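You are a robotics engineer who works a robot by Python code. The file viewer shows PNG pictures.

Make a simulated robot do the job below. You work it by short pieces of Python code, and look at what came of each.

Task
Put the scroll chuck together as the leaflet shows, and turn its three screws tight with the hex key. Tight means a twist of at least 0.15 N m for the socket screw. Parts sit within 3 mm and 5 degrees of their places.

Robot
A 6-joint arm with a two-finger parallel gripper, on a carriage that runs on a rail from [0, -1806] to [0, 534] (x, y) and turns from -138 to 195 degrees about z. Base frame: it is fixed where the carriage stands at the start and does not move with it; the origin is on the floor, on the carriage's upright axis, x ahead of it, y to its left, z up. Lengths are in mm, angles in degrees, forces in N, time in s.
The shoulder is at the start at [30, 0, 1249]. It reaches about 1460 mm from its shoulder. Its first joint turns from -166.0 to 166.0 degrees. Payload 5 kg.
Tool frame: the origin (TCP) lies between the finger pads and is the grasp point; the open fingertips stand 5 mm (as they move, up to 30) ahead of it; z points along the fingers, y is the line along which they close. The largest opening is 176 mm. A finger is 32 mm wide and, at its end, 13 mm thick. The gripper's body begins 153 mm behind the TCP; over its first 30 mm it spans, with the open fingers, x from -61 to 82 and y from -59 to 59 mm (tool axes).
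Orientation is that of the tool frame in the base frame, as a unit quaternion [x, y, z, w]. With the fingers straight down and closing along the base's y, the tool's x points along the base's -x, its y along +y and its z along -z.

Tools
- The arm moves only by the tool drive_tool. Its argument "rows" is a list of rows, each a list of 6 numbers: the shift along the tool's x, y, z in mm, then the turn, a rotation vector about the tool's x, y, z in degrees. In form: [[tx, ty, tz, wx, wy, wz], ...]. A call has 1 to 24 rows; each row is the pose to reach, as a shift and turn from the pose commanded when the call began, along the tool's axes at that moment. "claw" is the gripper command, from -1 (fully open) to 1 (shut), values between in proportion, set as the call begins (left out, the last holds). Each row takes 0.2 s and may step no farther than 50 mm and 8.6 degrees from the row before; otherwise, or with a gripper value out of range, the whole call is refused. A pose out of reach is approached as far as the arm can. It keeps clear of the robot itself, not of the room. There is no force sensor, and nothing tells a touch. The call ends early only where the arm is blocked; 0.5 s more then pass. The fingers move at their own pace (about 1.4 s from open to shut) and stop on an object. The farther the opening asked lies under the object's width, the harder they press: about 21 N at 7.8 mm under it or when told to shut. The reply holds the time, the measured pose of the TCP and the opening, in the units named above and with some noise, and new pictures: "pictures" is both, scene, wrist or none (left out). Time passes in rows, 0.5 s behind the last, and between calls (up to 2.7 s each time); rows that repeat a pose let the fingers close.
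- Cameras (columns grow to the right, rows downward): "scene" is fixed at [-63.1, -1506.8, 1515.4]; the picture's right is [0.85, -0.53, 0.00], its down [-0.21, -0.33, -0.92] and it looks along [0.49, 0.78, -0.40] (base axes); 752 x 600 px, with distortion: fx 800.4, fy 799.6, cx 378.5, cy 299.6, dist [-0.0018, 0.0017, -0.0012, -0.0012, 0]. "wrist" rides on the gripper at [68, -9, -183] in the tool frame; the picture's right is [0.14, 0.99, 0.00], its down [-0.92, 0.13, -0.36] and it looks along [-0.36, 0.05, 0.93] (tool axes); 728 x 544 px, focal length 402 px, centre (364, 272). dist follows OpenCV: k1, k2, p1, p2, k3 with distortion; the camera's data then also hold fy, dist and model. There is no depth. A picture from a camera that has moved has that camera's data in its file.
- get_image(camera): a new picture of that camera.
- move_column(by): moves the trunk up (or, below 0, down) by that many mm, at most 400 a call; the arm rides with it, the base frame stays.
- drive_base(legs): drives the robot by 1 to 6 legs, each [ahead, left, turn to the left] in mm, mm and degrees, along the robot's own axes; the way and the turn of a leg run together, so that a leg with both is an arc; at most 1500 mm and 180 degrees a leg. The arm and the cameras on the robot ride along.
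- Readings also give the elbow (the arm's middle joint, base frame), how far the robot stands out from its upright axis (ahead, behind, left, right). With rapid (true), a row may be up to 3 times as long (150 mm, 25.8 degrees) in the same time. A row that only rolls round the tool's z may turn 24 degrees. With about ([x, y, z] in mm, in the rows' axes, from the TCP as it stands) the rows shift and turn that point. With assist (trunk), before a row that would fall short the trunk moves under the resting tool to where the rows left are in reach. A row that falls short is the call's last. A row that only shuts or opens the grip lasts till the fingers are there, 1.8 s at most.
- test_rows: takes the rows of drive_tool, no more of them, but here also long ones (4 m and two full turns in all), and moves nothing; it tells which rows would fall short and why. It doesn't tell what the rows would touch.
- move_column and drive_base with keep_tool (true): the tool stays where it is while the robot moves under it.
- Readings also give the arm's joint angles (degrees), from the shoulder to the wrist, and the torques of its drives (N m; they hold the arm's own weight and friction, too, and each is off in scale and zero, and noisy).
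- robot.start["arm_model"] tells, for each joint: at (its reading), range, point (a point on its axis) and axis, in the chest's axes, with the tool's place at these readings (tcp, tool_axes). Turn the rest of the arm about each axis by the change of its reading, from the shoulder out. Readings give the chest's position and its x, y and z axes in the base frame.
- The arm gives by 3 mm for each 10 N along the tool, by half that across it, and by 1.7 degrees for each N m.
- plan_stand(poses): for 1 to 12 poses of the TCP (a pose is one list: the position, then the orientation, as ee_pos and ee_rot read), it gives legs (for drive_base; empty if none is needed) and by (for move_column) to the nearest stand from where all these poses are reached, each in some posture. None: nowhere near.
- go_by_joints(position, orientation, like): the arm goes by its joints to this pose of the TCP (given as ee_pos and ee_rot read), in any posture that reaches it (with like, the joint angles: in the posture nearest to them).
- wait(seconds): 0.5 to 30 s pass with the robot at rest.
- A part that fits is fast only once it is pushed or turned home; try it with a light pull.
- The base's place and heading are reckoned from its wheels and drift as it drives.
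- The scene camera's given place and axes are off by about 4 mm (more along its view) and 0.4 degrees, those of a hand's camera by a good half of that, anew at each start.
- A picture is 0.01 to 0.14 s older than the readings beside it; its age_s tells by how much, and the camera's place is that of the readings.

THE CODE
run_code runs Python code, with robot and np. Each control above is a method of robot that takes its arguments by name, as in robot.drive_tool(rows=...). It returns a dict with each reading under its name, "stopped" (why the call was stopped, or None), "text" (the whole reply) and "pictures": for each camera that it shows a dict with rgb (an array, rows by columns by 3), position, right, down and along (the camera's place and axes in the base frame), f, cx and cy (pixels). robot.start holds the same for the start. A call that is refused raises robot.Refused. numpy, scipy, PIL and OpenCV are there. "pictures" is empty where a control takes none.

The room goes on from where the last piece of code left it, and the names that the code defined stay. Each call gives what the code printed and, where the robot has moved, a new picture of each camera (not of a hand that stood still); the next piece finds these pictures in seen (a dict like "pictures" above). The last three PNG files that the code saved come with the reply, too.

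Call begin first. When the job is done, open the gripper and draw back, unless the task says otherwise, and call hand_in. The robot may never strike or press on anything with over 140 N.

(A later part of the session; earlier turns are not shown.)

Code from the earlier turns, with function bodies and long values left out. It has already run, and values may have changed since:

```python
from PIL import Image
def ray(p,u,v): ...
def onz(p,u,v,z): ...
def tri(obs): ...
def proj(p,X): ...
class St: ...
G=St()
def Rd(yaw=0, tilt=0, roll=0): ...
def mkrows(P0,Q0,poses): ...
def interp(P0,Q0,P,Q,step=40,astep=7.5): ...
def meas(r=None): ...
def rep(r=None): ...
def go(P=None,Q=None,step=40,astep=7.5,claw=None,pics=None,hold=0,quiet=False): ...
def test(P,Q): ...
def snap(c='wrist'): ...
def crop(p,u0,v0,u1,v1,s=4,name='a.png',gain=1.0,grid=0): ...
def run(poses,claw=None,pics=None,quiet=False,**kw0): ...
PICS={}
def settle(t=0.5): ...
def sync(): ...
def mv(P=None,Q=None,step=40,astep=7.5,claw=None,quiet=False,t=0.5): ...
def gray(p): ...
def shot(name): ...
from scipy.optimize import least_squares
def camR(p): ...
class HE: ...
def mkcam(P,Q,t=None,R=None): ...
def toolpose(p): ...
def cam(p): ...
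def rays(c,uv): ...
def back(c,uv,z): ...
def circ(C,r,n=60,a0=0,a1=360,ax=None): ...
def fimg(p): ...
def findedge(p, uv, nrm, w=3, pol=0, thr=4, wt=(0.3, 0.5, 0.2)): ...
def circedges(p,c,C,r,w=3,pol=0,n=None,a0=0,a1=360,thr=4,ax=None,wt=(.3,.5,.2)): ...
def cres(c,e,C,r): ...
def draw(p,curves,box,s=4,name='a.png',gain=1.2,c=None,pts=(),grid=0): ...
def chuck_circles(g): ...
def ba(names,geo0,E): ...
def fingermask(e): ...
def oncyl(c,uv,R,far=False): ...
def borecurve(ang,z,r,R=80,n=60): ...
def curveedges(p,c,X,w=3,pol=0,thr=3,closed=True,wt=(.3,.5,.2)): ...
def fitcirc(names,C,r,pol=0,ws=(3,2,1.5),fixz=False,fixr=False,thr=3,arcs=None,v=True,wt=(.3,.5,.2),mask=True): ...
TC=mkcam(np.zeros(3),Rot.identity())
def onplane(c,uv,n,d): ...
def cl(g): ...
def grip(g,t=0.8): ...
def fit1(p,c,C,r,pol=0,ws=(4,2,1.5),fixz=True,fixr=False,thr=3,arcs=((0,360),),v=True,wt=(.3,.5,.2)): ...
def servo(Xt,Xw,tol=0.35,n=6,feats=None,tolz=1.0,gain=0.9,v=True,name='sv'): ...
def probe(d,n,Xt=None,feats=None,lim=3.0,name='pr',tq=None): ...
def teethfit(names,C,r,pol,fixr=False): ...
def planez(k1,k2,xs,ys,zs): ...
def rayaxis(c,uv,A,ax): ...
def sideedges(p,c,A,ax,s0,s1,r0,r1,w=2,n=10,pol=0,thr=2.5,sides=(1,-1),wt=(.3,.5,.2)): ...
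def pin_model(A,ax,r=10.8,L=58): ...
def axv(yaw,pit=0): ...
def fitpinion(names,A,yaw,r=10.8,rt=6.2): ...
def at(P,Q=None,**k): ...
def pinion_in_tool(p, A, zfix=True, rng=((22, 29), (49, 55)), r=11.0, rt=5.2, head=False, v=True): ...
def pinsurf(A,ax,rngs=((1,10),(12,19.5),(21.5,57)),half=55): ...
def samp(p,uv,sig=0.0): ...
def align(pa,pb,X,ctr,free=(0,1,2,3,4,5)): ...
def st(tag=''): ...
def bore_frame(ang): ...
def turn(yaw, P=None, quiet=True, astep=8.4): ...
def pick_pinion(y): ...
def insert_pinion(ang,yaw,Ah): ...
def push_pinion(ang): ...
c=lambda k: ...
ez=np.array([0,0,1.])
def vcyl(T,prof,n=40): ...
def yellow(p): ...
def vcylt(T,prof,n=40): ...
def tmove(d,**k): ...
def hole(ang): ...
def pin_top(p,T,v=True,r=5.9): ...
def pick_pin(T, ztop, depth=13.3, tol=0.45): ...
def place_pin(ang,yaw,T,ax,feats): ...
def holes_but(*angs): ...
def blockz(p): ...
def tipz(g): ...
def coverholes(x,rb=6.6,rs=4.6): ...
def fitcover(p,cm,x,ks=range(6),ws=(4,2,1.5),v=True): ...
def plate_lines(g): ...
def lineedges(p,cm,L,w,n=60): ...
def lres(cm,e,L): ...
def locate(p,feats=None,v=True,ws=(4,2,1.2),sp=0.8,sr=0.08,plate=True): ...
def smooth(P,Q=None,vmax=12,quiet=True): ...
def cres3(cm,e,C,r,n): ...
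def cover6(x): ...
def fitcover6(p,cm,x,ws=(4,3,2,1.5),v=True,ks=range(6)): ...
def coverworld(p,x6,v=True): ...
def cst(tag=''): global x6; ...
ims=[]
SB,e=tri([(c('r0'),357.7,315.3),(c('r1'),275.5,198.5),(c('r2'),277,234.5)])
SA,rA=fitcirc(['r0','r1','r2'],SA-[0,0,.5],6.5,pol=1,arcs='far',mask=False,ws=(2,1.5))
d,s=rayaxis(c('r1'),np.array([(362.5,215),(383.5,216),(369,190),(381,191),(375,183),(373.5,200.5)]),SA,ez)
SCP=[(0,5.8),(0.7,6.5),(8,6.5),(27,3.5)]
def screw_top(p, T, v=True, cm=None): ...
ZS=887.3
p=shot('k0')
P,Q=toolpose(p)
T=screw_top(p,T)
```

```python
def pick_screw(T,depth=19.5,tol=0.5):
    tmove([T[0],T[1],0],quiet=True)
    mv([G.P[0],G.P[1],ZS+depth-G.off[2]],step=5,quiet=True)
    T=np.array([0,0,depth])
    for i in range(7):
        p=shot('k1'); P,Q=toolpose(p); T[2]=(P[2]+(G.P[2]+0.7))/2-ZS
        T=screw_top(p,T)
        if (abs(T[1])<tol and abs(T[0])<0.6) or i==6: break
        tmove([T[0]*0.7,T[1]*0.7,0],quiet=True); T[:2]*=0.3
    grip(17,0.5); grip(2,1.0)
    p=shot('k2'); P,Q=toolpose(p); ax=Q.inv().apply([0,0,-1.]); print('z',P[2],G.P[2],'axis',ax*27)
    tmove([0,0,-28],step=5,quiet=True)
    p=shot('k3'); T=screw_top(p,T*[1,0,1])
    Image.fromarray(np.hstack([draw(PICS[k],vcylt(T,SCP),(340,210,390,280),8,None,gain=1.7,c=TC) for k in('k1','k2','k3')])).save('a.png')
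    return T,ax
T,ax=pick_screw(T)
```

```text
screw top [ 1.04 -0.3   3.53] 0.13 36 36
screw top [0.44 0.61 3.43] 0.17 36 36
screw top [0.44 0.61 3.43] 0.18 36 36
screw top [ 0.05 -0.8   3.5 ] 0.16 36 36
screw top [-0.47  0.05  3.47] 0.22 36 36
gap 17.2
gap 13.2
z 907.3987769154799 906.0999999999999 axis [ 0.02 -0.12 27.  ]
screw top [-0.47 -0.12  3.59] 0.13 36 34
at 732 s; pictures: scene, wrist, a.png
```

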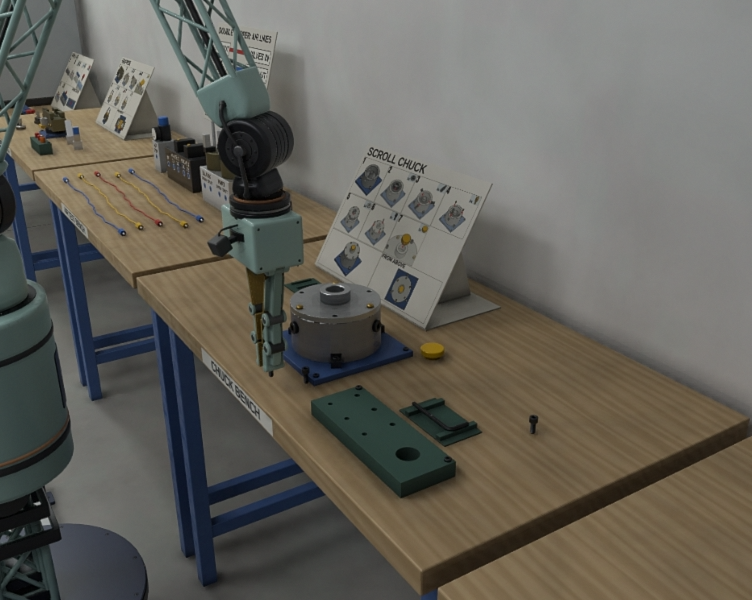

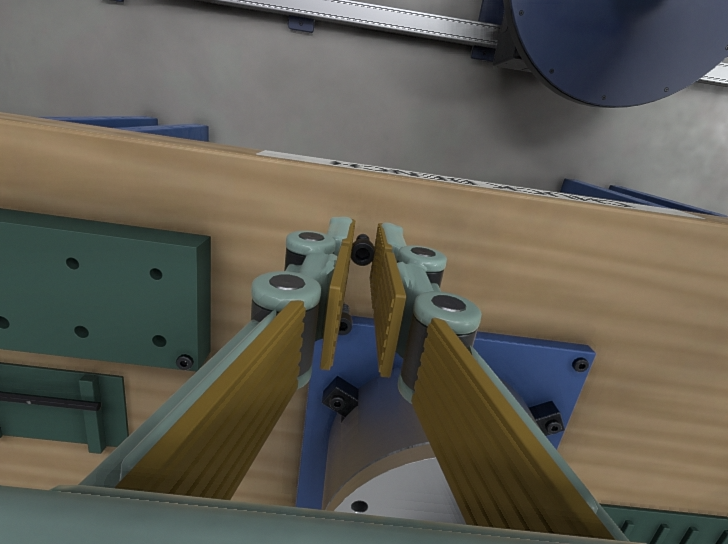

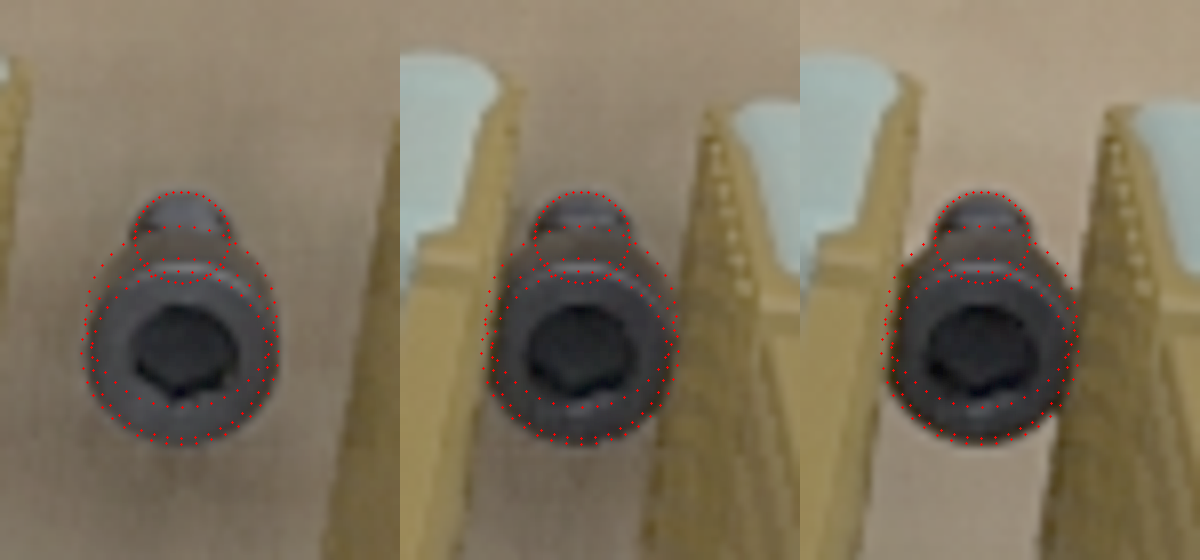

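```python
CV=np.array([559.63,-375.77,958.2])
def chole(a): return CV+69.92*np.array([np.cos(np.radians(a-0.12)),np.sin(np.radians(a-0.12)),0])
def cfeats(*angs): return [(chole(a),4.52,1,0,360) for a in angs]
def place_screw(ang,yaw,T,feats,L=27):
    Hh=(chole(ang)+hole(ang))/2; Hh[2]=CV[2]
    mv([G.P[0],G.P[1],1045],quiet=True)
    turn(yaw,[Hh[0],Hh[1],1045])
    at(Hh+[0,0,T[2]+L+4],step=8,quiet=True)
    Xt=np.array([T[0],-0.1,T[2]+L])
    e=servo(Xt,Hh+[0,0,1.5],tol=0.42,tolz=0.9,n=10,gain=0.8,feats=feats)
    p=PICS['sv']; print('sd',p['sd'])
    a=draw(p,vcylt(T,SCP)+[p['Qf'].inv().apply(circ(Hh,4.5)-p['Pf'])],(340,215,390,275),10,None,gain=1.5,c=TC)
    Image.fromarray(np.hstack([a,crop(p,340,215,390,275,10,None,gain=1.5)])).save('a.png')
    probe([0,0,-1.5],12,Xt,lim=1.6,feats=feats); print(Hh)
    return Xt
FE=cfeats(120,240)
Xt=place_screw(0,0,T,FE)
```

```text
servo 0 err [-1.18  0.4  -2.77] rerr [ 0.1   0.   -0.13] cmd [ 631.58 -375.04 1008.3 ]
servo 1 err [ 0.17  0.71 -0.64] rerr [ 0.07  0.01 -0.13] cmd [ 630.63 -374.72 1006.08]
servo 2 err [-0.39 -0.16  0.34] rerr [ 0.09  0.02 -0.13] cmd [ 630.76 -374.16 1005.56]
servo 3 err [-0.41 -0.18  0.32] rerr [ 0.07  0.02 -0.13] cmd [ 630.45 -374.28 1005.56]
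servo 4 err [ 0.37 -0.72 -0.62] rerr [ 0.06  0.07 -0.12] cmd [ 630.13 -374.43 1005.56]
servo 5 err [ 0.9   0.17 -0.61] rerr [ 0.07  0.05 -0.12] cmd [ 630.42 -375.   1005.07]
servo 6 err [-0.15  0.8   0.69] rerr [ 0.07  0.05 -0.12] cmd [ 631.15 -374.87 1004.58]
servo 7 err [-0.43  0.42 -0.2 ] rerr [ 0.09  0.02 -0.14] cmd [ 631.03 -374.23 1005.13]
servo 8 err [ 0.33 -0.22  0.72] rerr [ 0.08  0.03 -0.13] cmd [ 630.68 -373.89 1005.13]
sd [0.08 0.1  0.12]
0 X [ 629.42 -375.4   957.4 ] lag 0.57 rerr [ 0.07  0.02 -0.14] tq [ -0.32 -55.83 -20.29   0.39   0.2   -0.35] 13.2
1 X [ 629.19 -374.84  955.83] lag 0.5 rerr [-0.05 -0.02 -0.13] tq [ -1.57 -55.37 -17.82   0.36   1.04  -0.41] 13.2
2 X [ 629.19 -374.88  954.42] lag 0.59 rerr [ 0.02  0.04 -0.11] tq [ -0.65 -55.4  -19.63   0.37   0.66  -0.36] 13.2
3 X [ 629.99 -375.36  953.29] lag 0.96 rerr [ 0.06  0.03 -0.12] tq [ -1.51 -55.77 -19.81   0.34   0.19  -0.33] 13.2
4 X [ 629.9  -375.34  951.86] lag 1.03 rerr [ 0.06  0.03 -0.12] tq [ -1.88 -56.14 -19.92   0.5    0.07  -0.41] 13.2
5 X [ 629.8  -375.34  950.3 ] lag 0.97 rerr [ 0.08  0.   -0.12] tq [ -0.1  -55.33 -19.49   0.34   0.23  -0.44] 13.2
6 X [ 629.7  -375.22  948.54] lag 0.7 rerr [ 0.05  0.03 -0.11] tq [ -0.8  -55.43 -20.05   0.36   0.29  -0.35] 13.2
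7 X [ 629.76 -375.35  947.31] lag 0.98 rerr [ 0.09  0.01 -0.14] tq [ -0.83 -55.75 -20.53   0.24   0.34  -0.43] 13.2
8 X [ 629.67 -375.22  945.94] lag 1.11 rerr [ 0.06  0.03 -0.11] tq [ -0.4  -56.66 -19.81   0.32   0.19  -0.33] 13.2
9 X [ 629.81 -375.65  944.21] lag 0.88 rerr [ 0.03  0.02 -0.15] tq [ -1.63 -56.09 -18.91   0.61   0.6   -0.42] 13.2
10 X [ 629.82 -376.08  942.99] lag 1.16 rerr [-0.05 -0.12 -0.14] tq [ -1.9  -55.54 -17.21   0.57   2.01  -0.36] 13.2
11 X [ 629.86 -376.09  942.93] lag 2.6 rerr [-0.03 -0.14 -0.14] tq [ -1.17 -52.23 -16.     0.38   1.56  -0.44] 13.2
contact
[ 629.58 -375.94  958.2 ]
at 758 s; pictures: scene, wrist, a.png
```

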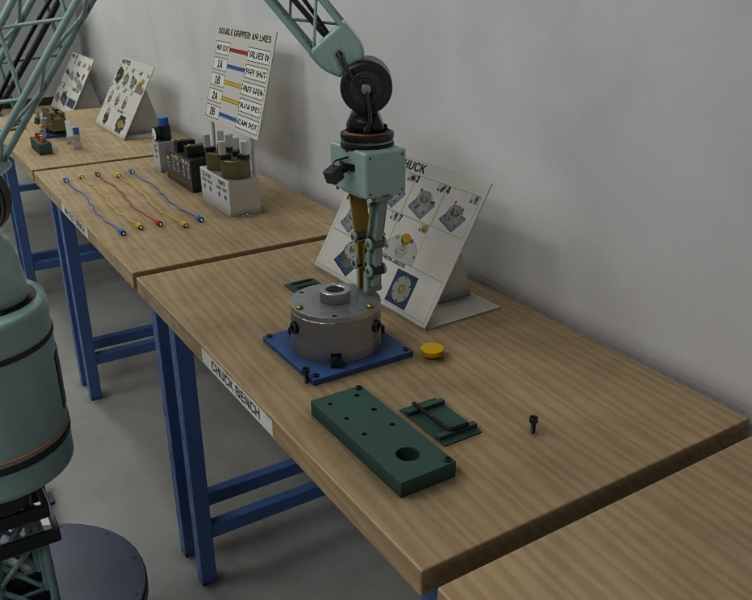

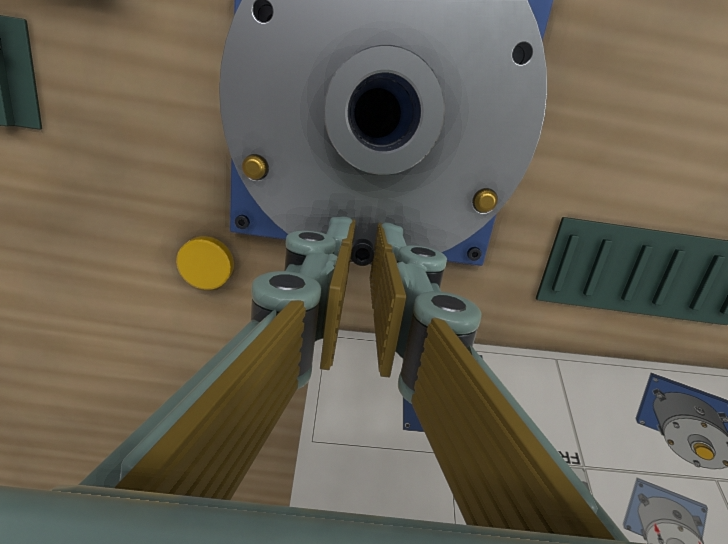

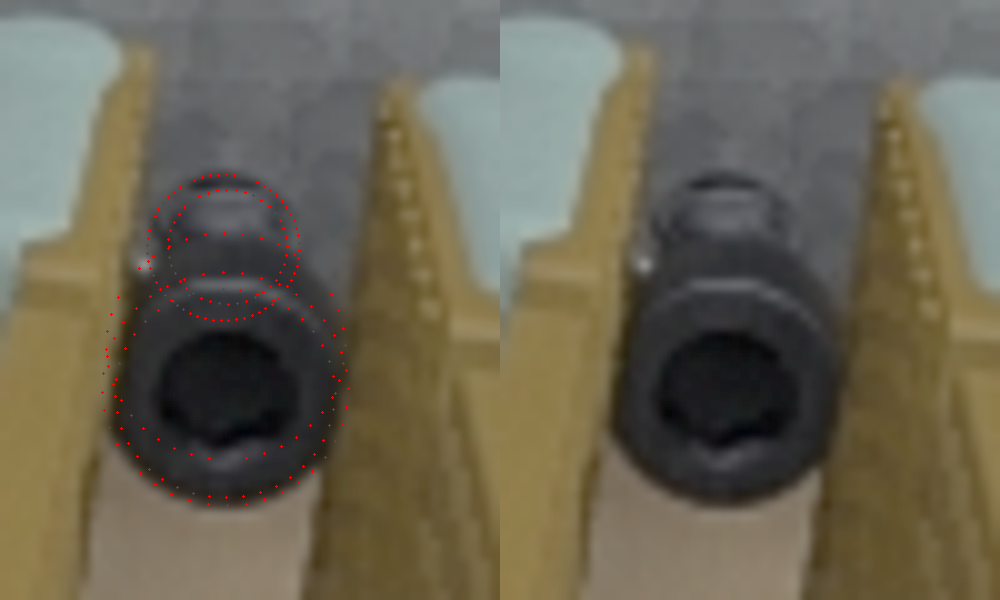

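```python
def sst(tag='',feats=None):
    p=shot('pr'); P,Q=locate(p,feats if feats is not None else FE,v=False)
    print(tag,'yaw',G.yaw,'X',P+Q.apply(Xt),'P-cmd',P-G.P,'sdz',p['sd'][2].round(2),'rerr',(Q*G.R.inv()).as_rotvec(degrees=True),'tq',np.array(G.last['joint torques'])[[0,1,3,4,5,6]],G.last['finger_gap']); return p
mv(G.P+[0.3,-0.7,0.3],quiet=True); sst()
ims=[]
for i in range(5):
    turn(G.yaw-39); p=sst(); ims.append(crop(p,345,232,382,270,7,None,2.0))
Image.fromarray(np.hstack(ims)).save('a.png'); print(G.last['joint angles'])
```

```text
yaw 0 X [ 629.79 -376.09  942.93] P-cmd [-1.69 -1.43  2.3 ] sdz 0.11 rerr [ 0.04 -0.02 -0.15] tq [ -0.64 -51.7  -17.9    0.32   0.02  -0.42] 13.2
 yaw -39 X [ 629.71 -376.16  942.95] P-cmd [-1.61 -1.15  2.31] sdz 0.14 rerr [-0.05 -0.03 -0.09] tq [ -0.8  -54.07 -18.05   0.26   0.    -0.45] 13.2
 yaw -78 X [ 629.77 -376.23  942.62] P-cmd [-1.12 -1.05  1.98] sdz 0.1 rerr [-0.13  0.11 -0.18] tq [ -1.33 -54.42 -17.47   0.26   0.38  -0.5 ] 13.2
 yaw -117 X [ 629.67 -376.09  942.3 ] P-cmd [-1.29 -1.19  1.67] sdz 0.17 rerr [ 0.08 -0.35 -0.14] tq [ -1.43 -53.   -16.73   0.38   1.57  -0.53] 13.2
 yaw -156 X [ 629.4 -376.   942.2] P-cmd [-1.27 -1.29  1.57] sdz 0.14 rerr [-0.03 -0.2  -0.29] tq [ -0.92 -52.9  -16.76   0.26   1.69  -0.51] 13.2
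 yaw -195 X [ 629.42 -375.93  942.21] P-cmd [-1.27 -1.51  1.58] sdz 0.15 rerr [-0.06 -0.17 -0.22] tq [  0.09 -53.78 -15.96   0.64   1.83  -0.33] 13.2
[32.1, 30.9, 0.0, 109.4, 0.1, 39.6, 163.0]
at 765 s; pictures: scene, wrist, a.png
```

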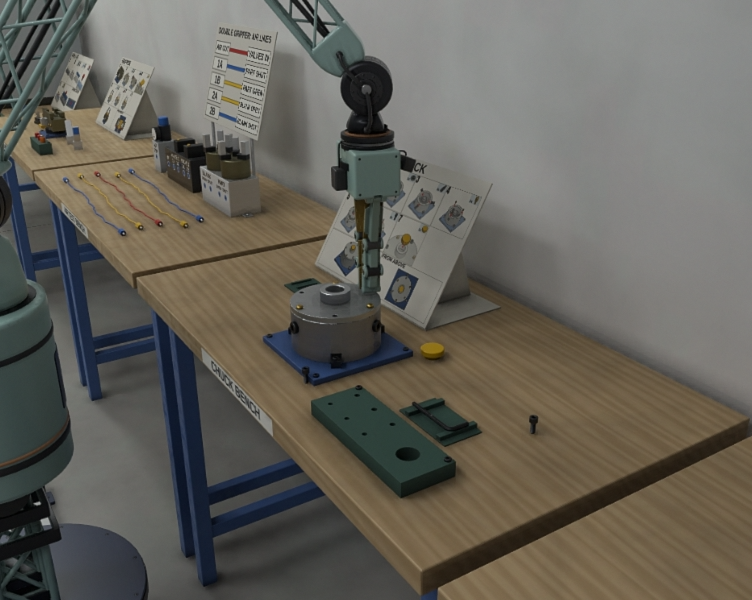

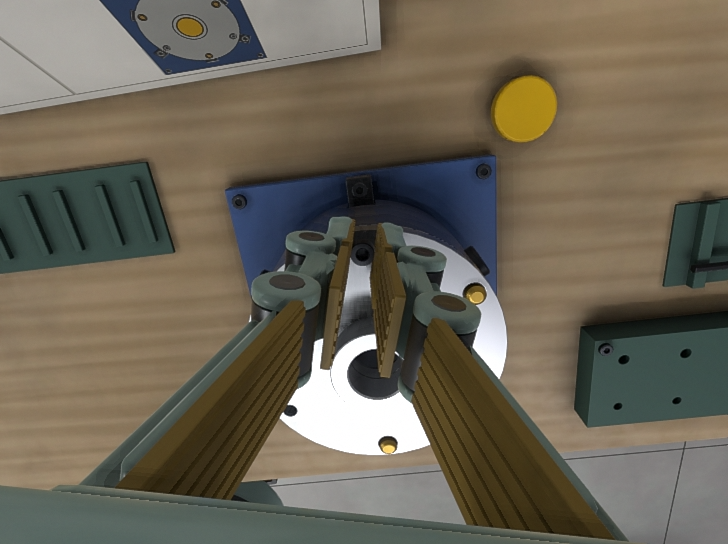

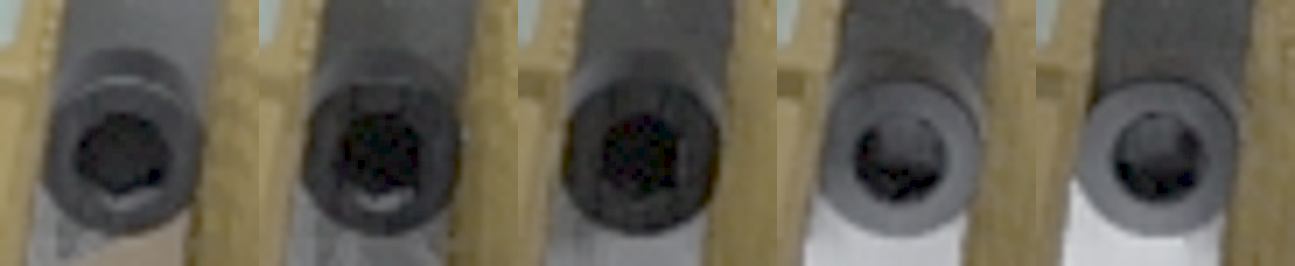

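```python
z=G.P[2]
mv(G.P+[0,0,2.8],quiet=True); sst('pull')
mv([G.P[0],G.P[1],z+0.8],quiet=True); grip(24)
mv(G.P+[0,0,45],step=10,quiet=True)
turn(-90,[SB[0],SB[1],1040]); at([SB[0],SB[1],924],step=15)
p=shot('k0'); P,Q=locate(p,[]); T=Q.inv().apply([SB[0],SB[1],ZS]-P); print(T)
T=screw_top(p,T)
draw(p,vcylt(T,SCP)+[circ(T,3.3)],(335,205,395,275),10,gain=1.7,c=TC);
```

```text
pull yaw -195 X [ 629.55 -375.85  942.29] P-cmd [-1.02 -1.56 -1.14] sdz 0.15 rerr [ 0.11 -0.01 -0.12] tq [  1.56 -59.17 -20.48  -0.18   0.99  -0.43] 13.2
gap 24.0
t 776.7 pos [ 454.6 -459.2  923.3] err [-2.22 -2.66  0.  ] rerr [-0.08 -0.08 -0.16] gap 23.8 stop None
loc [ 454.05 -458.4   924.14] d [ 0.    0.86 -0.31  0.01  0.01  0.03] sd [0.8  0.3  0.75] n 0 [11] mad 0.05 vs cmd [-2.77 -1.86  0.84] [-0.09 -0.04 -0.17]
[ 1.02  0.74 36.84]
screw top [0.52 0.2  3.4 ] 0.15 36 36
at 777 s; pictures: scene, wrist, a.png
```

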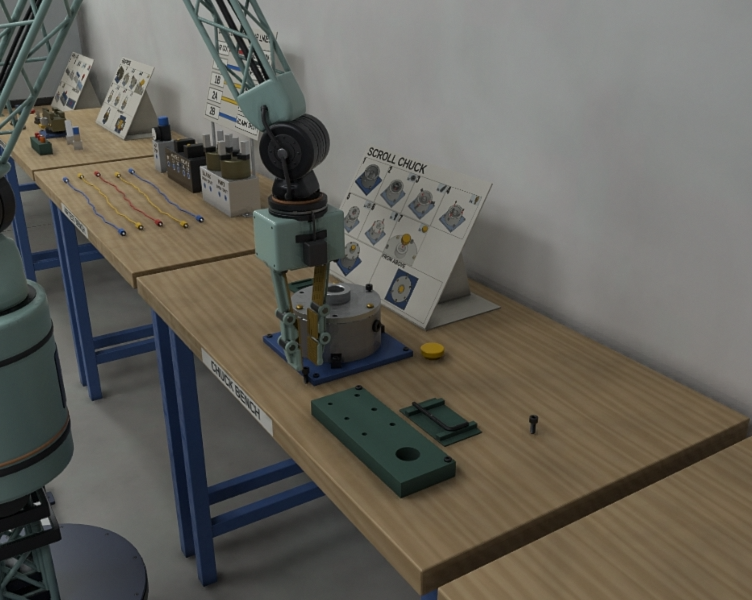

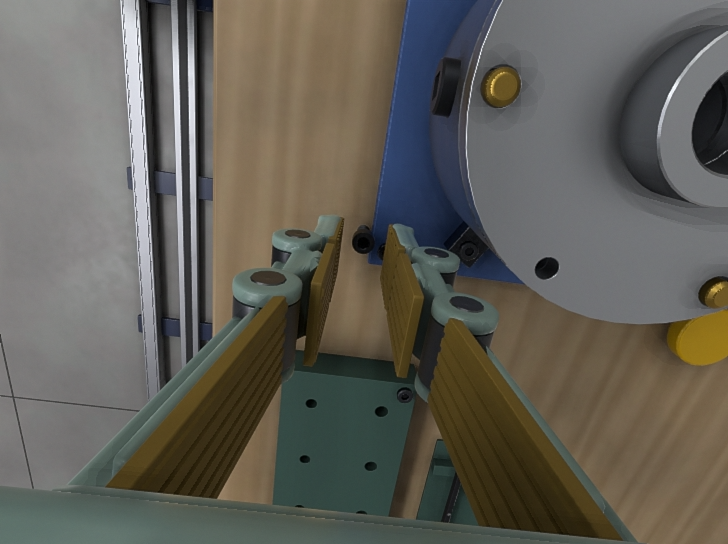

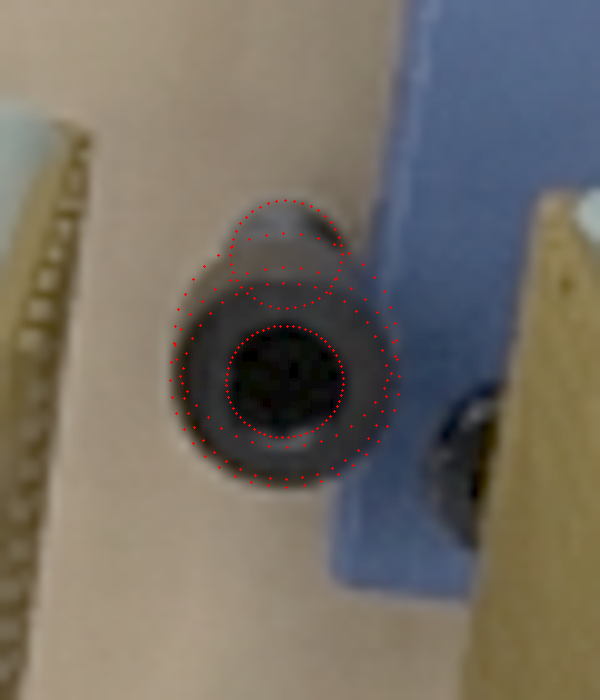

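```python
T,ax=pick_screw(T,depth=21)
import shutil; shutil.copy('a.png','b.png')
assert 12.3<G.last['finger_gap']<13.8
FE=cfeats(240)
Xt=place_screw(120,120,T,FE)
```

```text
screw top [-0.23 -0.46  3.35] 0.18 36 36
gap 16.7
gap 13.1
z 908.8862092488155 907.5999999999999 axis [ 0.04 -0.02 27.  ]
screw top [-0.15 -0.12  3.38] 0.18 36 19
servo 0 err [-0.1   1.26 -3.08] rerr [ 0.11 -0.27 -0.16] cmd [ 526.76 -314.38 1009.5 ]
servo 1 err [ 0.25 -0.05 -1.02] rerr [ 0.13 -0.29 -0.15] cmd [ 526.68 -313.37 1007.03]
servo 2 err [ 0.19 -0.08  0.45] rerr [ 0.12 -0.26 -0.17] cmd [ 526.88 -313.42 1006.22]
sd [0.13 0.12 0.16]
0 X [ 524.76 -314.82  957.75] lag 1.03 rerr [ 0.17 -0.28 -0.18] tq [ -0.62 -45.89 -16.72   0.35  -0.04  -0.39] 13.1
1 X [ 524.79 -314.73  956.68] lag 1.46 rerr [ 0.13 -0.25 -0.17] tq [ -0.23 -44.64 -18.25   0.28   0.22  -0.43] 13.1
2 X [ 524.77 -314.78  954.7 ] lag 0.99 rerr [ 0.14 -0.28 -0.17] tq [ -0.28 -45.01 -17.59   0.29   0.36  -0.35] 13.1
3 X [ 524.75 -314.77  953.17] lag 0.95 rerr [ 0.11 -0.29 -0.17] tq [ -0.48 -45.18 -16.94   0.45   0.01  -0.36] 13.1
4 X [ 524.73 -314.75  951.64] lag 0.92 rerr [ 0.12 -0.28 -0.16] tq [ -0.53 -46.17 -18.29   0.44   0.08  -0.43] 13.1
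5 X [ 525.51 -315.31  950.09] lag 0.87 rerr [ 0.13 -0.29 -0.16] tq [ -0.82 -46.23 -17.53   0.27   0.31  -0.41] 13.1
6 X [ 524.89 -314.88  948.8 ] lag 1.09 rerr [ 0.1  -0.27 -0.17] tq [ -0.45 -45.23 -17.99   0.4    0.29  -0.52] 13.1
7 X [ 525.69 -315.49  947.23] lag 1.02 rerr [ 0.15 -0.29 -0.17] tq [ -0.6  -46.59 -17.84   0.46   0.25  -0.36] 13.1
8 X [ 524.81 -315.15  945.29] lag 0.58 rerr [ 0.09 -0.28 -0.14] tq [ -1.91 -45.73 -17.8    0.39   0.36  -0.55] 13.1
9 X [ 524.74 -315.3   943.92] lag 0.7 rerr [ 0.04 -0.26 -0.11] tq [ -1.5  -46.71 -17.4    0.4    0.24  -0.41] 11.3
10 X [ 524.74 -315.35  944.  ] lag 2.28 rerr [-0.05 -0.2  -0.14] tq [ -4.33 -43.88 -16.65   0.71   0.03  -0.35] 11.3
contact
[ 524.76 -315.28  958.2 ]
at 807 s; pictures: scene, wrist, b.png, a.png
```

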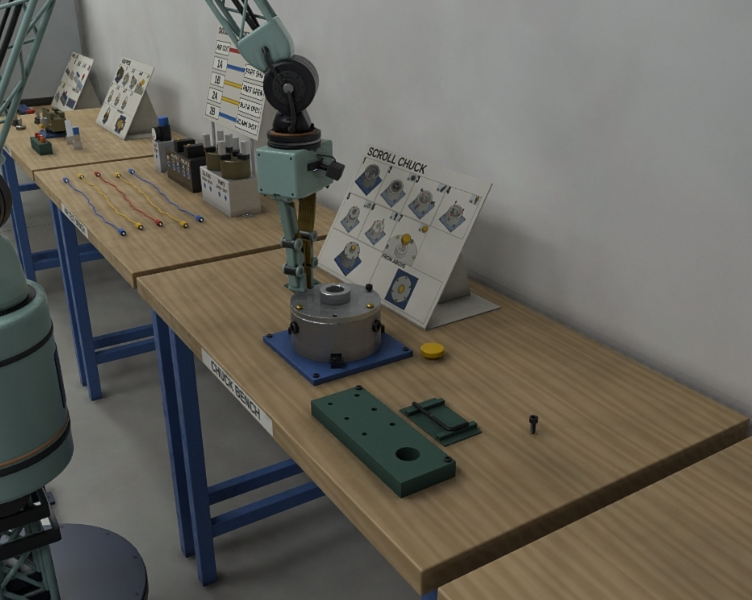

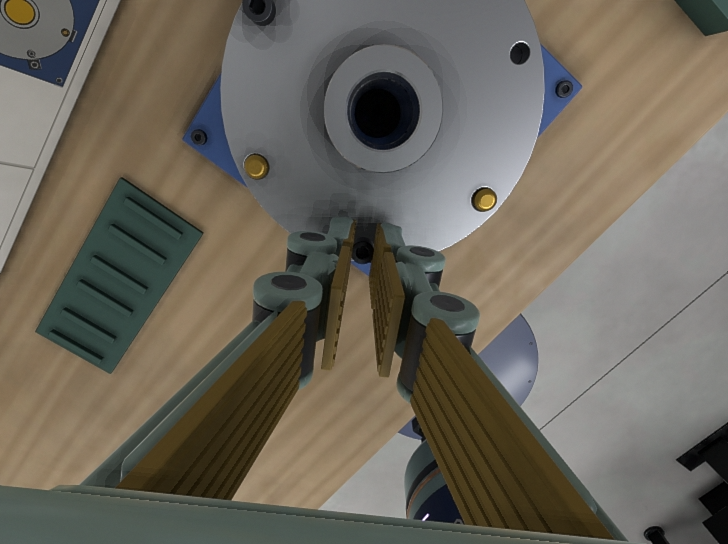

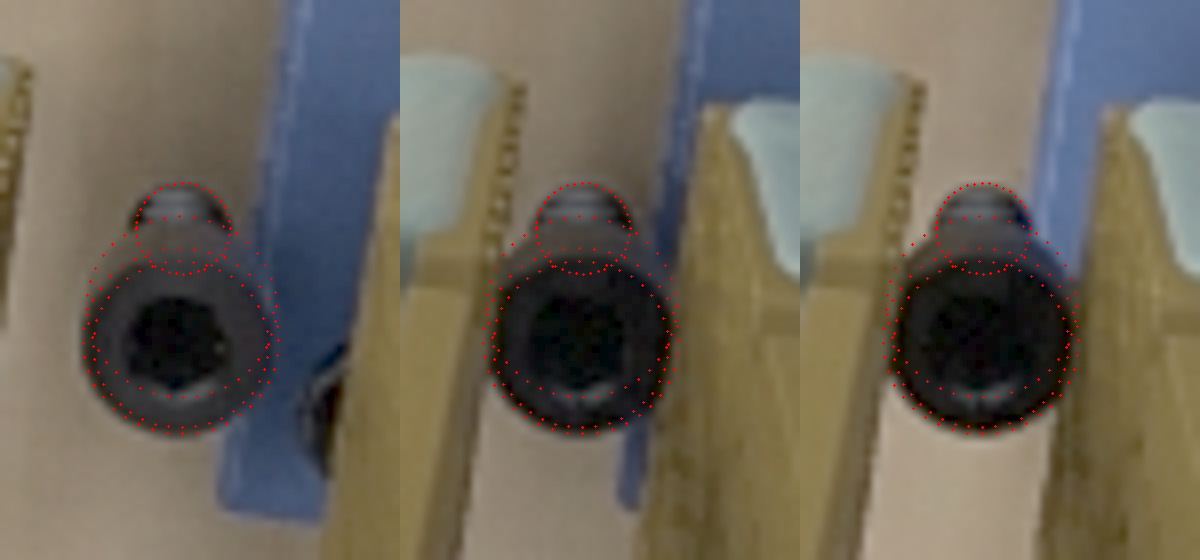

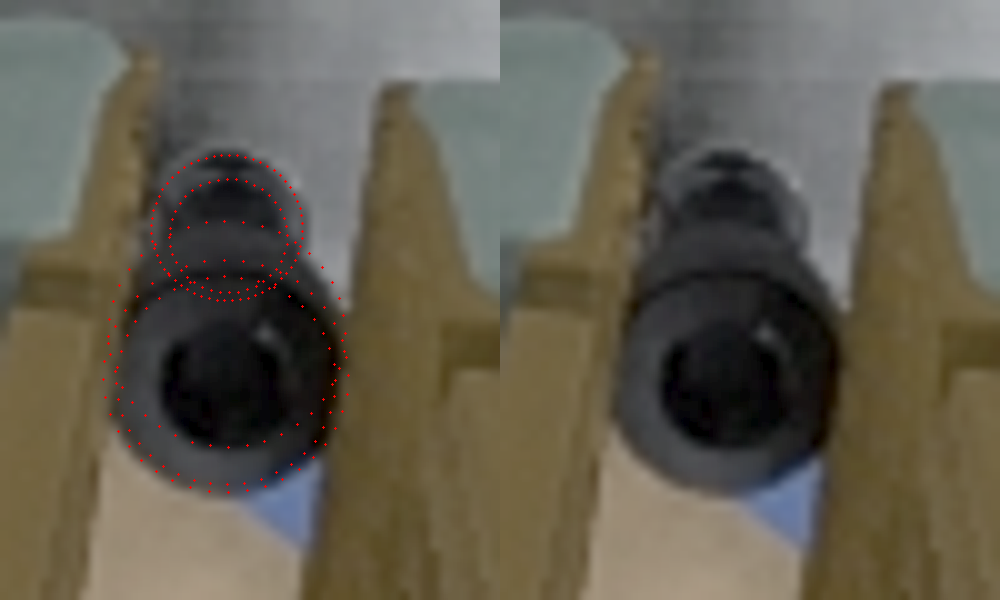

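```python
p=sst()
def relax(p,zlag=None):
    d=p['Pf']-G.P-np.array([-1.4,-0.9,0]); d[2]=0 if zlag is None else d[2]-zlag
    mv(G.P+np.clip(d,-1.5,1.5),quiet=True)
relax(p,2.2); sst()
ims=[]
for i in range(8):
    turn(G.yaw-39); p=sst(); ims.append(crop(p,345,232,382,270,5,None,2.0))
Image.fromarray(np.hstack(ims)).save('a.png'); print(G.last['joint angles'])
```

```text
yaw 120 X [ 524.73 -315.36  943.98] P-cmd [-2.32 -2.09  2.27] sdz 0.14 rerr [-0.04 -0.2  -0.13] tq [ -4.33 -43.88 -16.65   0.71   0.03  -0.35] 11.3
 yaw 120 X [ 524.78 -315.31  943.96] P-cmd [-1.44 -1.05  2.17] sdz 0.14 rerr [ 0.19 -0.3  -0.14] tq [  1.13 -43.42 -15.99  -0.17  -0.14  -0.36] 11.3
 yaw 81 X [ 524.66 -315.21  943.84] P-cmd [-1.64 -0.96  2.05] sdz 0.26 rerr [ 0.26 -0.26  0.08] tq [  0.86 -44.01 -16.29  -0.08  -0.15  -0.46] 11.3
 yaw 42 X [ 524.78 -315.47  944.4 ] P-cmd [-1.57 -0.72  2.62] sdz 0.17 rerr [-0.21 -0.25 -0.27] tq [  3.84 -42.7  -14.33  -0.21   1.62  -0.41] 11.3
 yaw 3 X [ 524.65 -315.29  944.53] P-cmd [-1.55 -0.86  2.74] sdz 0.14 rerr [ 0.31 -0.09 -0.16] tq [  2.47 -43.78 -14.99  -0.22   0.25  -0.47] 11.3
 yaw -36 X [ 524.7  -315.3   944.32] P-cmd [-1.46 -0.9   2.54] sdz 0.12 rerr [ 0.45 -0.17 -0.14] tq [  3.02 -43.02 -15.44  -0.02   0.54  -0.43] 11.3
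 yaw -75 X [ 524.8  -315.4   944.44] P-cmd [-1.26 -0.86  2.66] sdz 0.22 rerr [ 0.29 -0.19 -0.13] tq [  1.49 -44.26 -16.78  -0.23  -0.1   -0.4 ] 11.3
 yaw -114 X [ 524.86 -315.27  944.42] P-cmd [-1.31 -0.76  2.64] sdz 0.2 rerr [ 0.23 -0.44  0.11] tq [  1.79 -44.87 -16.39  -0.14  -0.11  -0.35] 11.3
 yaw -153 X [ 524.65 -315.54  944.24] P-cmd [-1.23 -1.2   2.46] sdz 0.11 rerr [ 0.29 -0.12 -0.24] tq [  3.05 -43.13 -15.73  -0.34   0.37  -0.29] 11.3
 yaw -192 X [ 524.77 -315.39  944.25] P-cmd [-1.38 -1.08  2.47] sdz 0.12 rerr [ 0.19 -0.39 -0.24] tq [  2.55 -43.85 -16.71  -0.11  -0.12  -0.38] 11.3
[32.7, 23.2, 0.0, 124.6, 0.7, 31.9, 158.9]
at 819 s; pictures: scene, wrist, a.png
```

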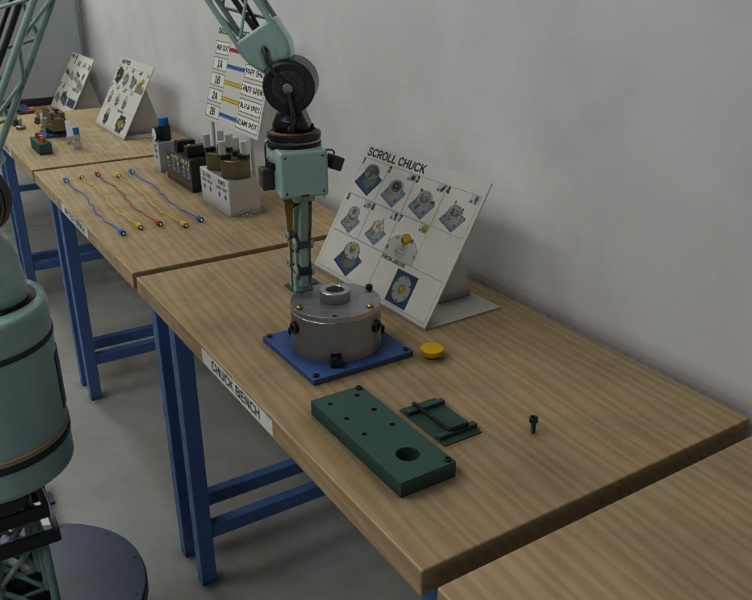

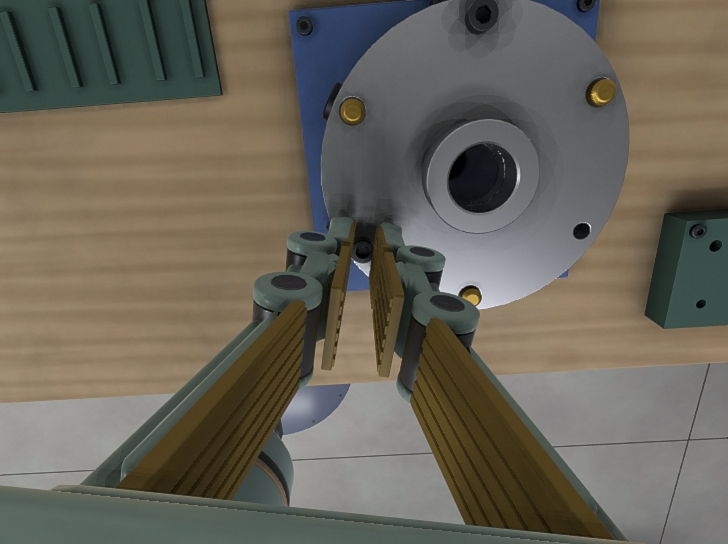

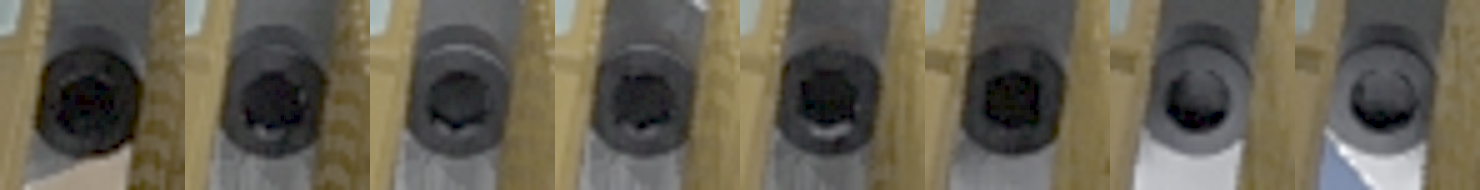

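```python
z=G.P[2]
mv(G.P+[0,0,3.5],quiet=True); p=sst('pull'); a=crop(p,345,232,382,270,7,None,2.0)
mv([G.P[0],G.P[1],z+1.5],quiet=True); grip(24); p=sst('open'); b=crop(p,345,232,382,270,7,None,2.0)
mv(G.P+[0,0,45],step=10,quiet=True)
turn(-120,[560,-376,1040]); mv(claw=-1,quiet=True)
at([575,-350,1020],Rd(-120,28),t=1); p=shot('e0'); locate(p,FE)
at([560,-376,1040],Rd(-120,0),quiet=True)
ims=[]
for ang in(0,120):
    u,v=np.round(proj(c('e0'),chole(ang)+[0,0,6])); ims.append(draw(PICS['e0'],vcyl(chole(ang)+[0,0,11],SCP[:3],24)+[circ(chole(ang),4.5)],(u-25,v-25,u+25,v+25),9,None,gain=1.6))
Image.fromarray(np.hstack(ims)).save('a.png'); Image.fromarray(np.hstack([a,b])).save('b.png')
```

```text
pull yaw -192 X [ 524.77 -315.35  944.32] P-cmd [-1.36 -1.06 -0.97] sdz 0.12 rerr [ 0.21 -0.36 -0.27] tq [  1.73 -48.77 -17.8   -0.17   0.54  -0.36] 11.3
gap 23.6
open yaw -192 X [ 524.29 -315.46  944.89] P-cmd [-1.58 -1.02  1.61] sdz 0.12 rerr [ 0.03 -0.05 -0.  ] tq [ -0.22 -46.55 -17.05   0.35   0.13  -0.44] 23.6
t 831.4 pos [ 576.1 -350.7 1019.6] err [-0.9 -1.6  0.3] rerr [-0.09 -0.14 -0.12] gap 175.8 stop None
loc [ 575.66 -350.55 1019.73] d [-0.3  -0.53  0.12 -0.02 -0.04 -0.07] sd [0.18 0.25 0.13] n 1 [14, 26, 5] mad 0.08 vs cmd [-1.34 -1.45  0.43] [-0.04 -0.19 -0.22]
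at 833 s; pictures: scene, wrist, a.png, b.png
```

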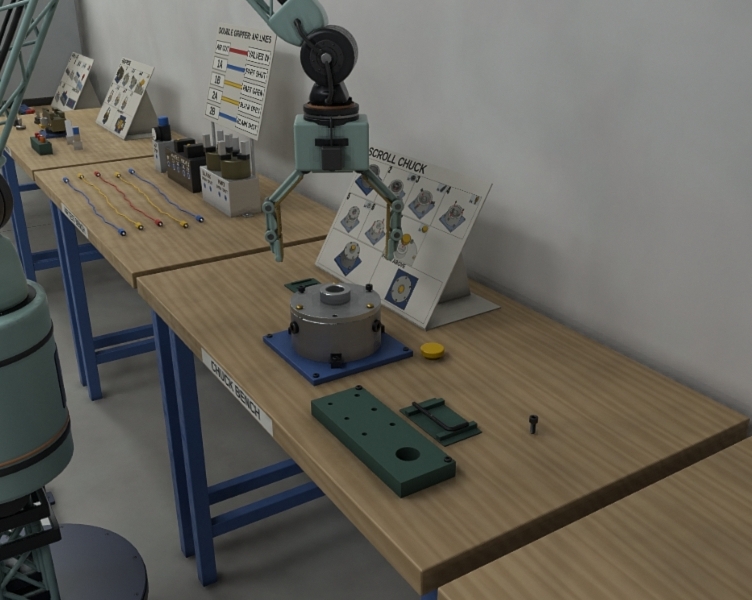

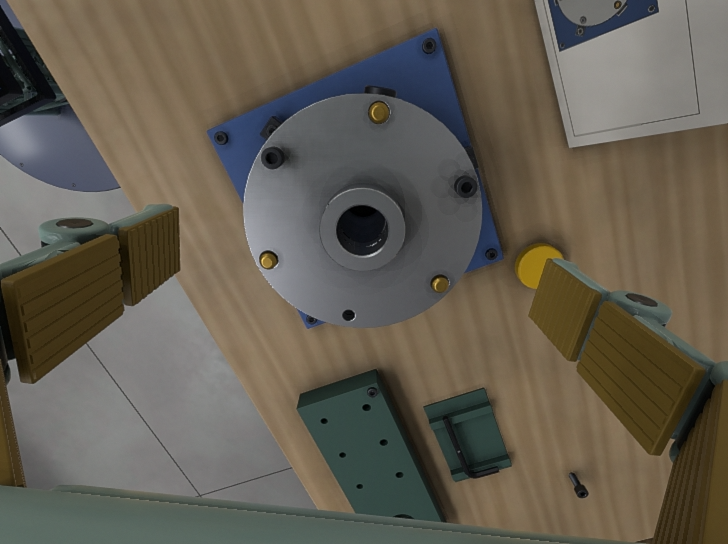

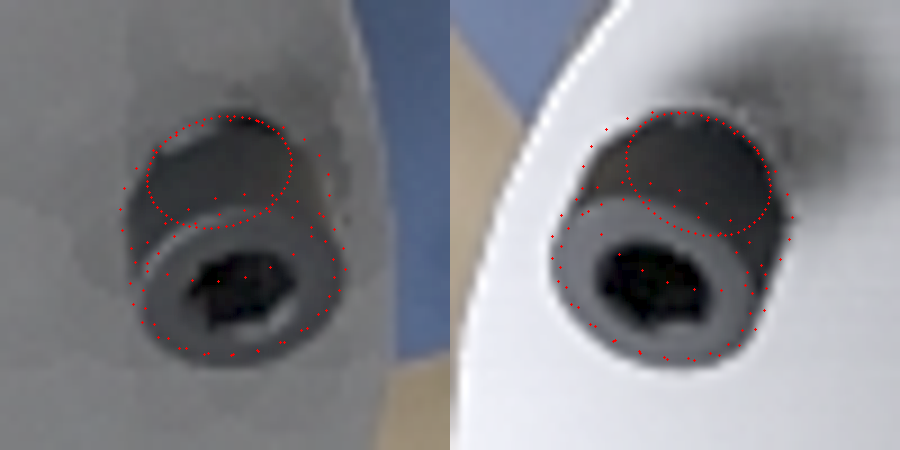

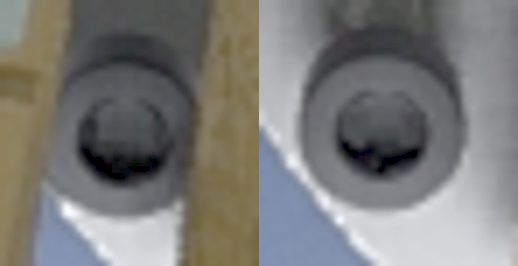

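```python
SC=back(c('m3'),(1105.5-728,818.5-544),ZS)[0]; print(SC)
mv(claw=cl(24),quiet=True)
turn(-60,[SC[0],SC[1],1030]); at([SC[0],SC[1],924],step=15)
p=shot('k0'); P,Q=toolpose(p); T=Q.inv().apply([SC[0],SC[1],ZS]-P); print(T)
T=screw_top(p,T)
draw(p,vcylt(T,SCP)+[circ(T,3.3)],(335,205,395,275),8,gain=1.7,c=TC);
```

```text
[ 667.03 -777.07  887.3 ]
t 841.2 pos [ 666.8 -777.2  923.7] err [-2.23 -1.03  0.4 ] rerr [0.   0.   0.16] gap 24.1 stop None
[-0.31 -0.75 36.12]
screw top [0.05 0.77 3.39] 0.13 36 36
at 841 s; pictures: scene, wrist, a.png
```

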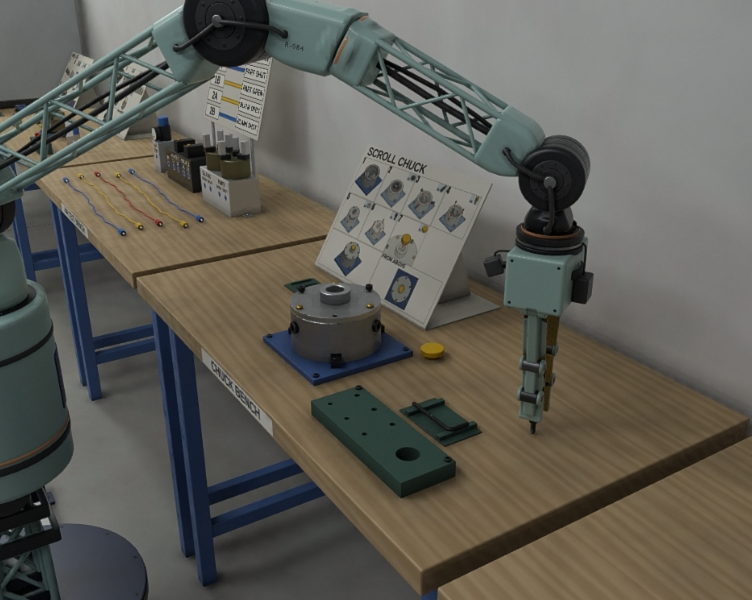

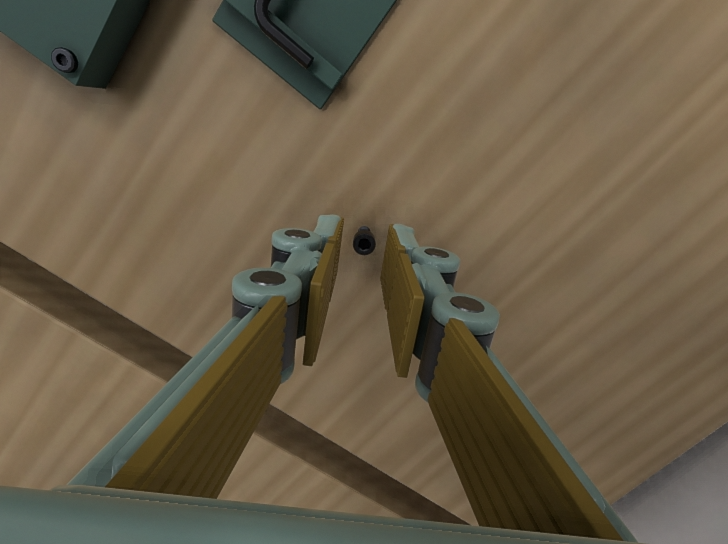

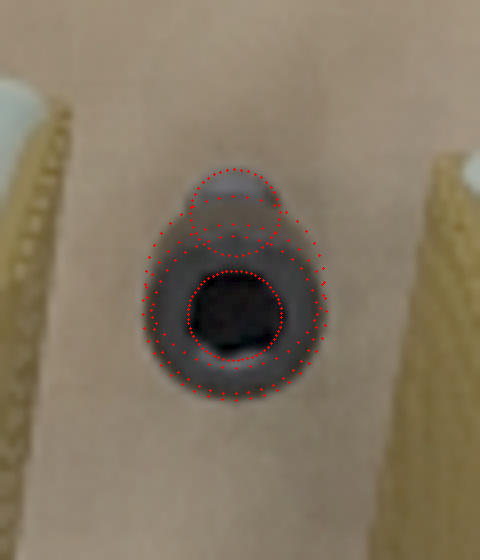

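```python
ns=['w0','w1','pr','sv']
Ci,ri_=fitcirc(ns,[CV[0],CV[1],976.2],16.4,pol=1,ws=(2,1.5),thr=8,mask=False,fixz=True)
Co_,ro_=fitcirc(ns,[CV[0],CV[1],957.2],80,pol=0,ws=(2,1.5),thr=8,mask=False,fixz=True)
Chh,rhh=fitcirc(ns,[CV[0],CV[1],975.8],27,pol=0,ws=(2,1.5),thr=3,mask=False,fixz=True)
FE=[(Co_,ro_,0,0,360),(Ci,ri_,1,0,360)]
for k in ns:
    q=dict(PICS[k]); print(k,q['Pf']); locate(q,FE,plate=False)
T,ax=pick_screw(T,depth=19.5); shutil.copy('a.png','b.png')
assert 11<G.last['finger_gap']<13.8
Xt=place_screw(240,-120,T,FE)
```

```text
C [ 559.82 -376.04  976.2 ] r 16.43 mad 0.2 326
C [ 559.8  -375.97  957.2 ] r 80.11 mad 0.16 259
C [ 560.02 -376.03  975.8 ] r 26.99 mad 0.31 355
w0 [ 559.92 -376.01 1020.01]
loc [ 559.67 -376.29 1019.99] d [-0.78 -0.13 -0.22  0.07 -0.01 -0.  ] sd [0.05 0.06 0.08] n 2 [] mad 0.11 vs cmd [-1.79 -1.5  -0.01] [ 0.31 -0.02  0.02]
w1 [ 559.3  -376.18 1020.39]
loc [ 559.18 -376.02 1020.34] d [-0.05 -0.29  0.02 -0.05 -0.08 -0.  ] sd [0.06 0.05 0.07] n 2 [] mad 0.11 vs cmd [-2.28 -1.23  0.34] [-0.02 -0.28 -0.07]
pr [ 524.37 -315.62  992.89]
loc [ 524.54 -315.5   992.72] d [ 0.08  0.25 -0.56 -0.04  0.03  0.  ] sd [0.09 0.06 0.1 ] n 2 [] mad 0.09 vs cmd [-1.42 -0.9   1.44] [-0.04  0.02  0.02]
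sv [ 524.35 -315.48 1007.25]
loc [ 524.41 -315.51 1007.35] d [ 0.19 -0.25 -1.02  0.01  0.02  0.  ] sd [0.09 0.07 0.1 ] n 2 [] mad 0.1 vs cmd [-2.47 -2.09  1.13] [ 0.12 -0.27 -0.2 ]
screw top [0.66 0.22 3.46] 0.12 36 36
screw top [ 0.2  -0.66  3.38] 0.2 36 36
screw top [ 0.21 -0.67  3.36] 0.21 36 36
screw top [-0.29  0.77  3.36] 0.17 36 36
screw top [-0.26  0.75  3.35] 0.17 36 36
screw top [ 0.26 -0.65  3.36] 0.22 36 36
screw top [-0.11  0.04  3.42] 0.19 36 36
gap 17.3
gap 13.1
z 905.7043170077828 906.0999999999999 axis [-0.01 -0.02 27.  ]
screw top [-0.03 -0.13  3.47] 0.2 36 33
servo 0 err [ 0.18  0.8  -2.52] rerr [ 0.22  0.02 -0.01] cmd [ 526.64 -435.48 1007.5 ]
servo 1 err [-0.32 -0.04 -0.44] rerr [ 0.23  0.02 -0.  ] cmd [ 526.78 -434.84 1005.48]
sd [0.05 0.04 0.08]
0 X [ 524.88 -436.32  958.59] lag 0.61 rerr [0.23 0.01 0.01] tq [ -0.67 -52.12 -19.18   0.35   0.08  -0.43] 13.1
1 X [ 524.79 -436.29  957.09] lag 0.61 rerr [ 0.22  0.01 -0.  ] tq [  0.24 -51.64 -19.69   0.42   0.14  -0.45] 13.1
2 X [ 524.77 -436.29  955.55] lag 0.57 rerr [0.22 0.01 0.01] tq [ -0.81 -51.48 -18.83   0.47   0.11  -0.4 ] 13.1
3 X [ 524.81 -436.32  954.04] lag 0.56 rerr [0.21 0.01 0.02] tq [ -1.22 -52.49 -19.04   0.4    0.14  -0.5 ] 13.1
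4 X [ 525.56 -436.83  952.5 ] lag 0.52 rerr [ 0.23 -0.   -0.01] tq [ -0.73 -52.07 -18.62   0.09   0.3   -0.45] 13.1
5 X [ 524.86 -436.46  951.33] lag 0.84 rerr [ 0.23 -0.   -0.01] tq [ -1.23 -51.59 -19.52   0.3    0.28  -0.31] 13.1
6 X [ 524.87 -436.49  950.29] lag 1.31 rerr [0.22 0.01 0.  ] tq [ -0.45 -51.55 -19.41   0.3    0.36  -0.41] 13.1
7 X [ 524.34 -437.35  948.26] lag 0.78 rerr [ 0.22 -0.    0.01] tq [ -0.55 -52.31 -19.48   0.38   0.4   -0.41] 13.1
8 X [ 524.83 -436.43  946.09] lag 0.11 rerr [0.24 0.03 0.  ] tq [ -0.68 -52.14 -18.21   0.49   0.26  -0.43] 13.1
9 X [ 524.74 -436.39  945.3 ] lag 0.82 rerr [ 0.21  0.04 -0.01] tq [ -1.15 -53.43 -19.15   0.36  -0.02  -0.29] 13.1
10 X [ 524.71 -436.44  943.79] lag 0.81 rerr [0.22 0.02 0.01] tq [ -1.11 -51.92 -19.17   0.35   0.25  -0.28] 13.1
11 X [ 524.65 -436.66  943.03] lag 1.55 rerr [ 0.07  0.1  -0.01] tq [ -4.94 -50.72 -18.47   0.93   0.63  -0.34] 13.1
[ 524.64 -436.38  958.2 ]
at 874 s; pictures: scene, wrist, b.png, a.png
```

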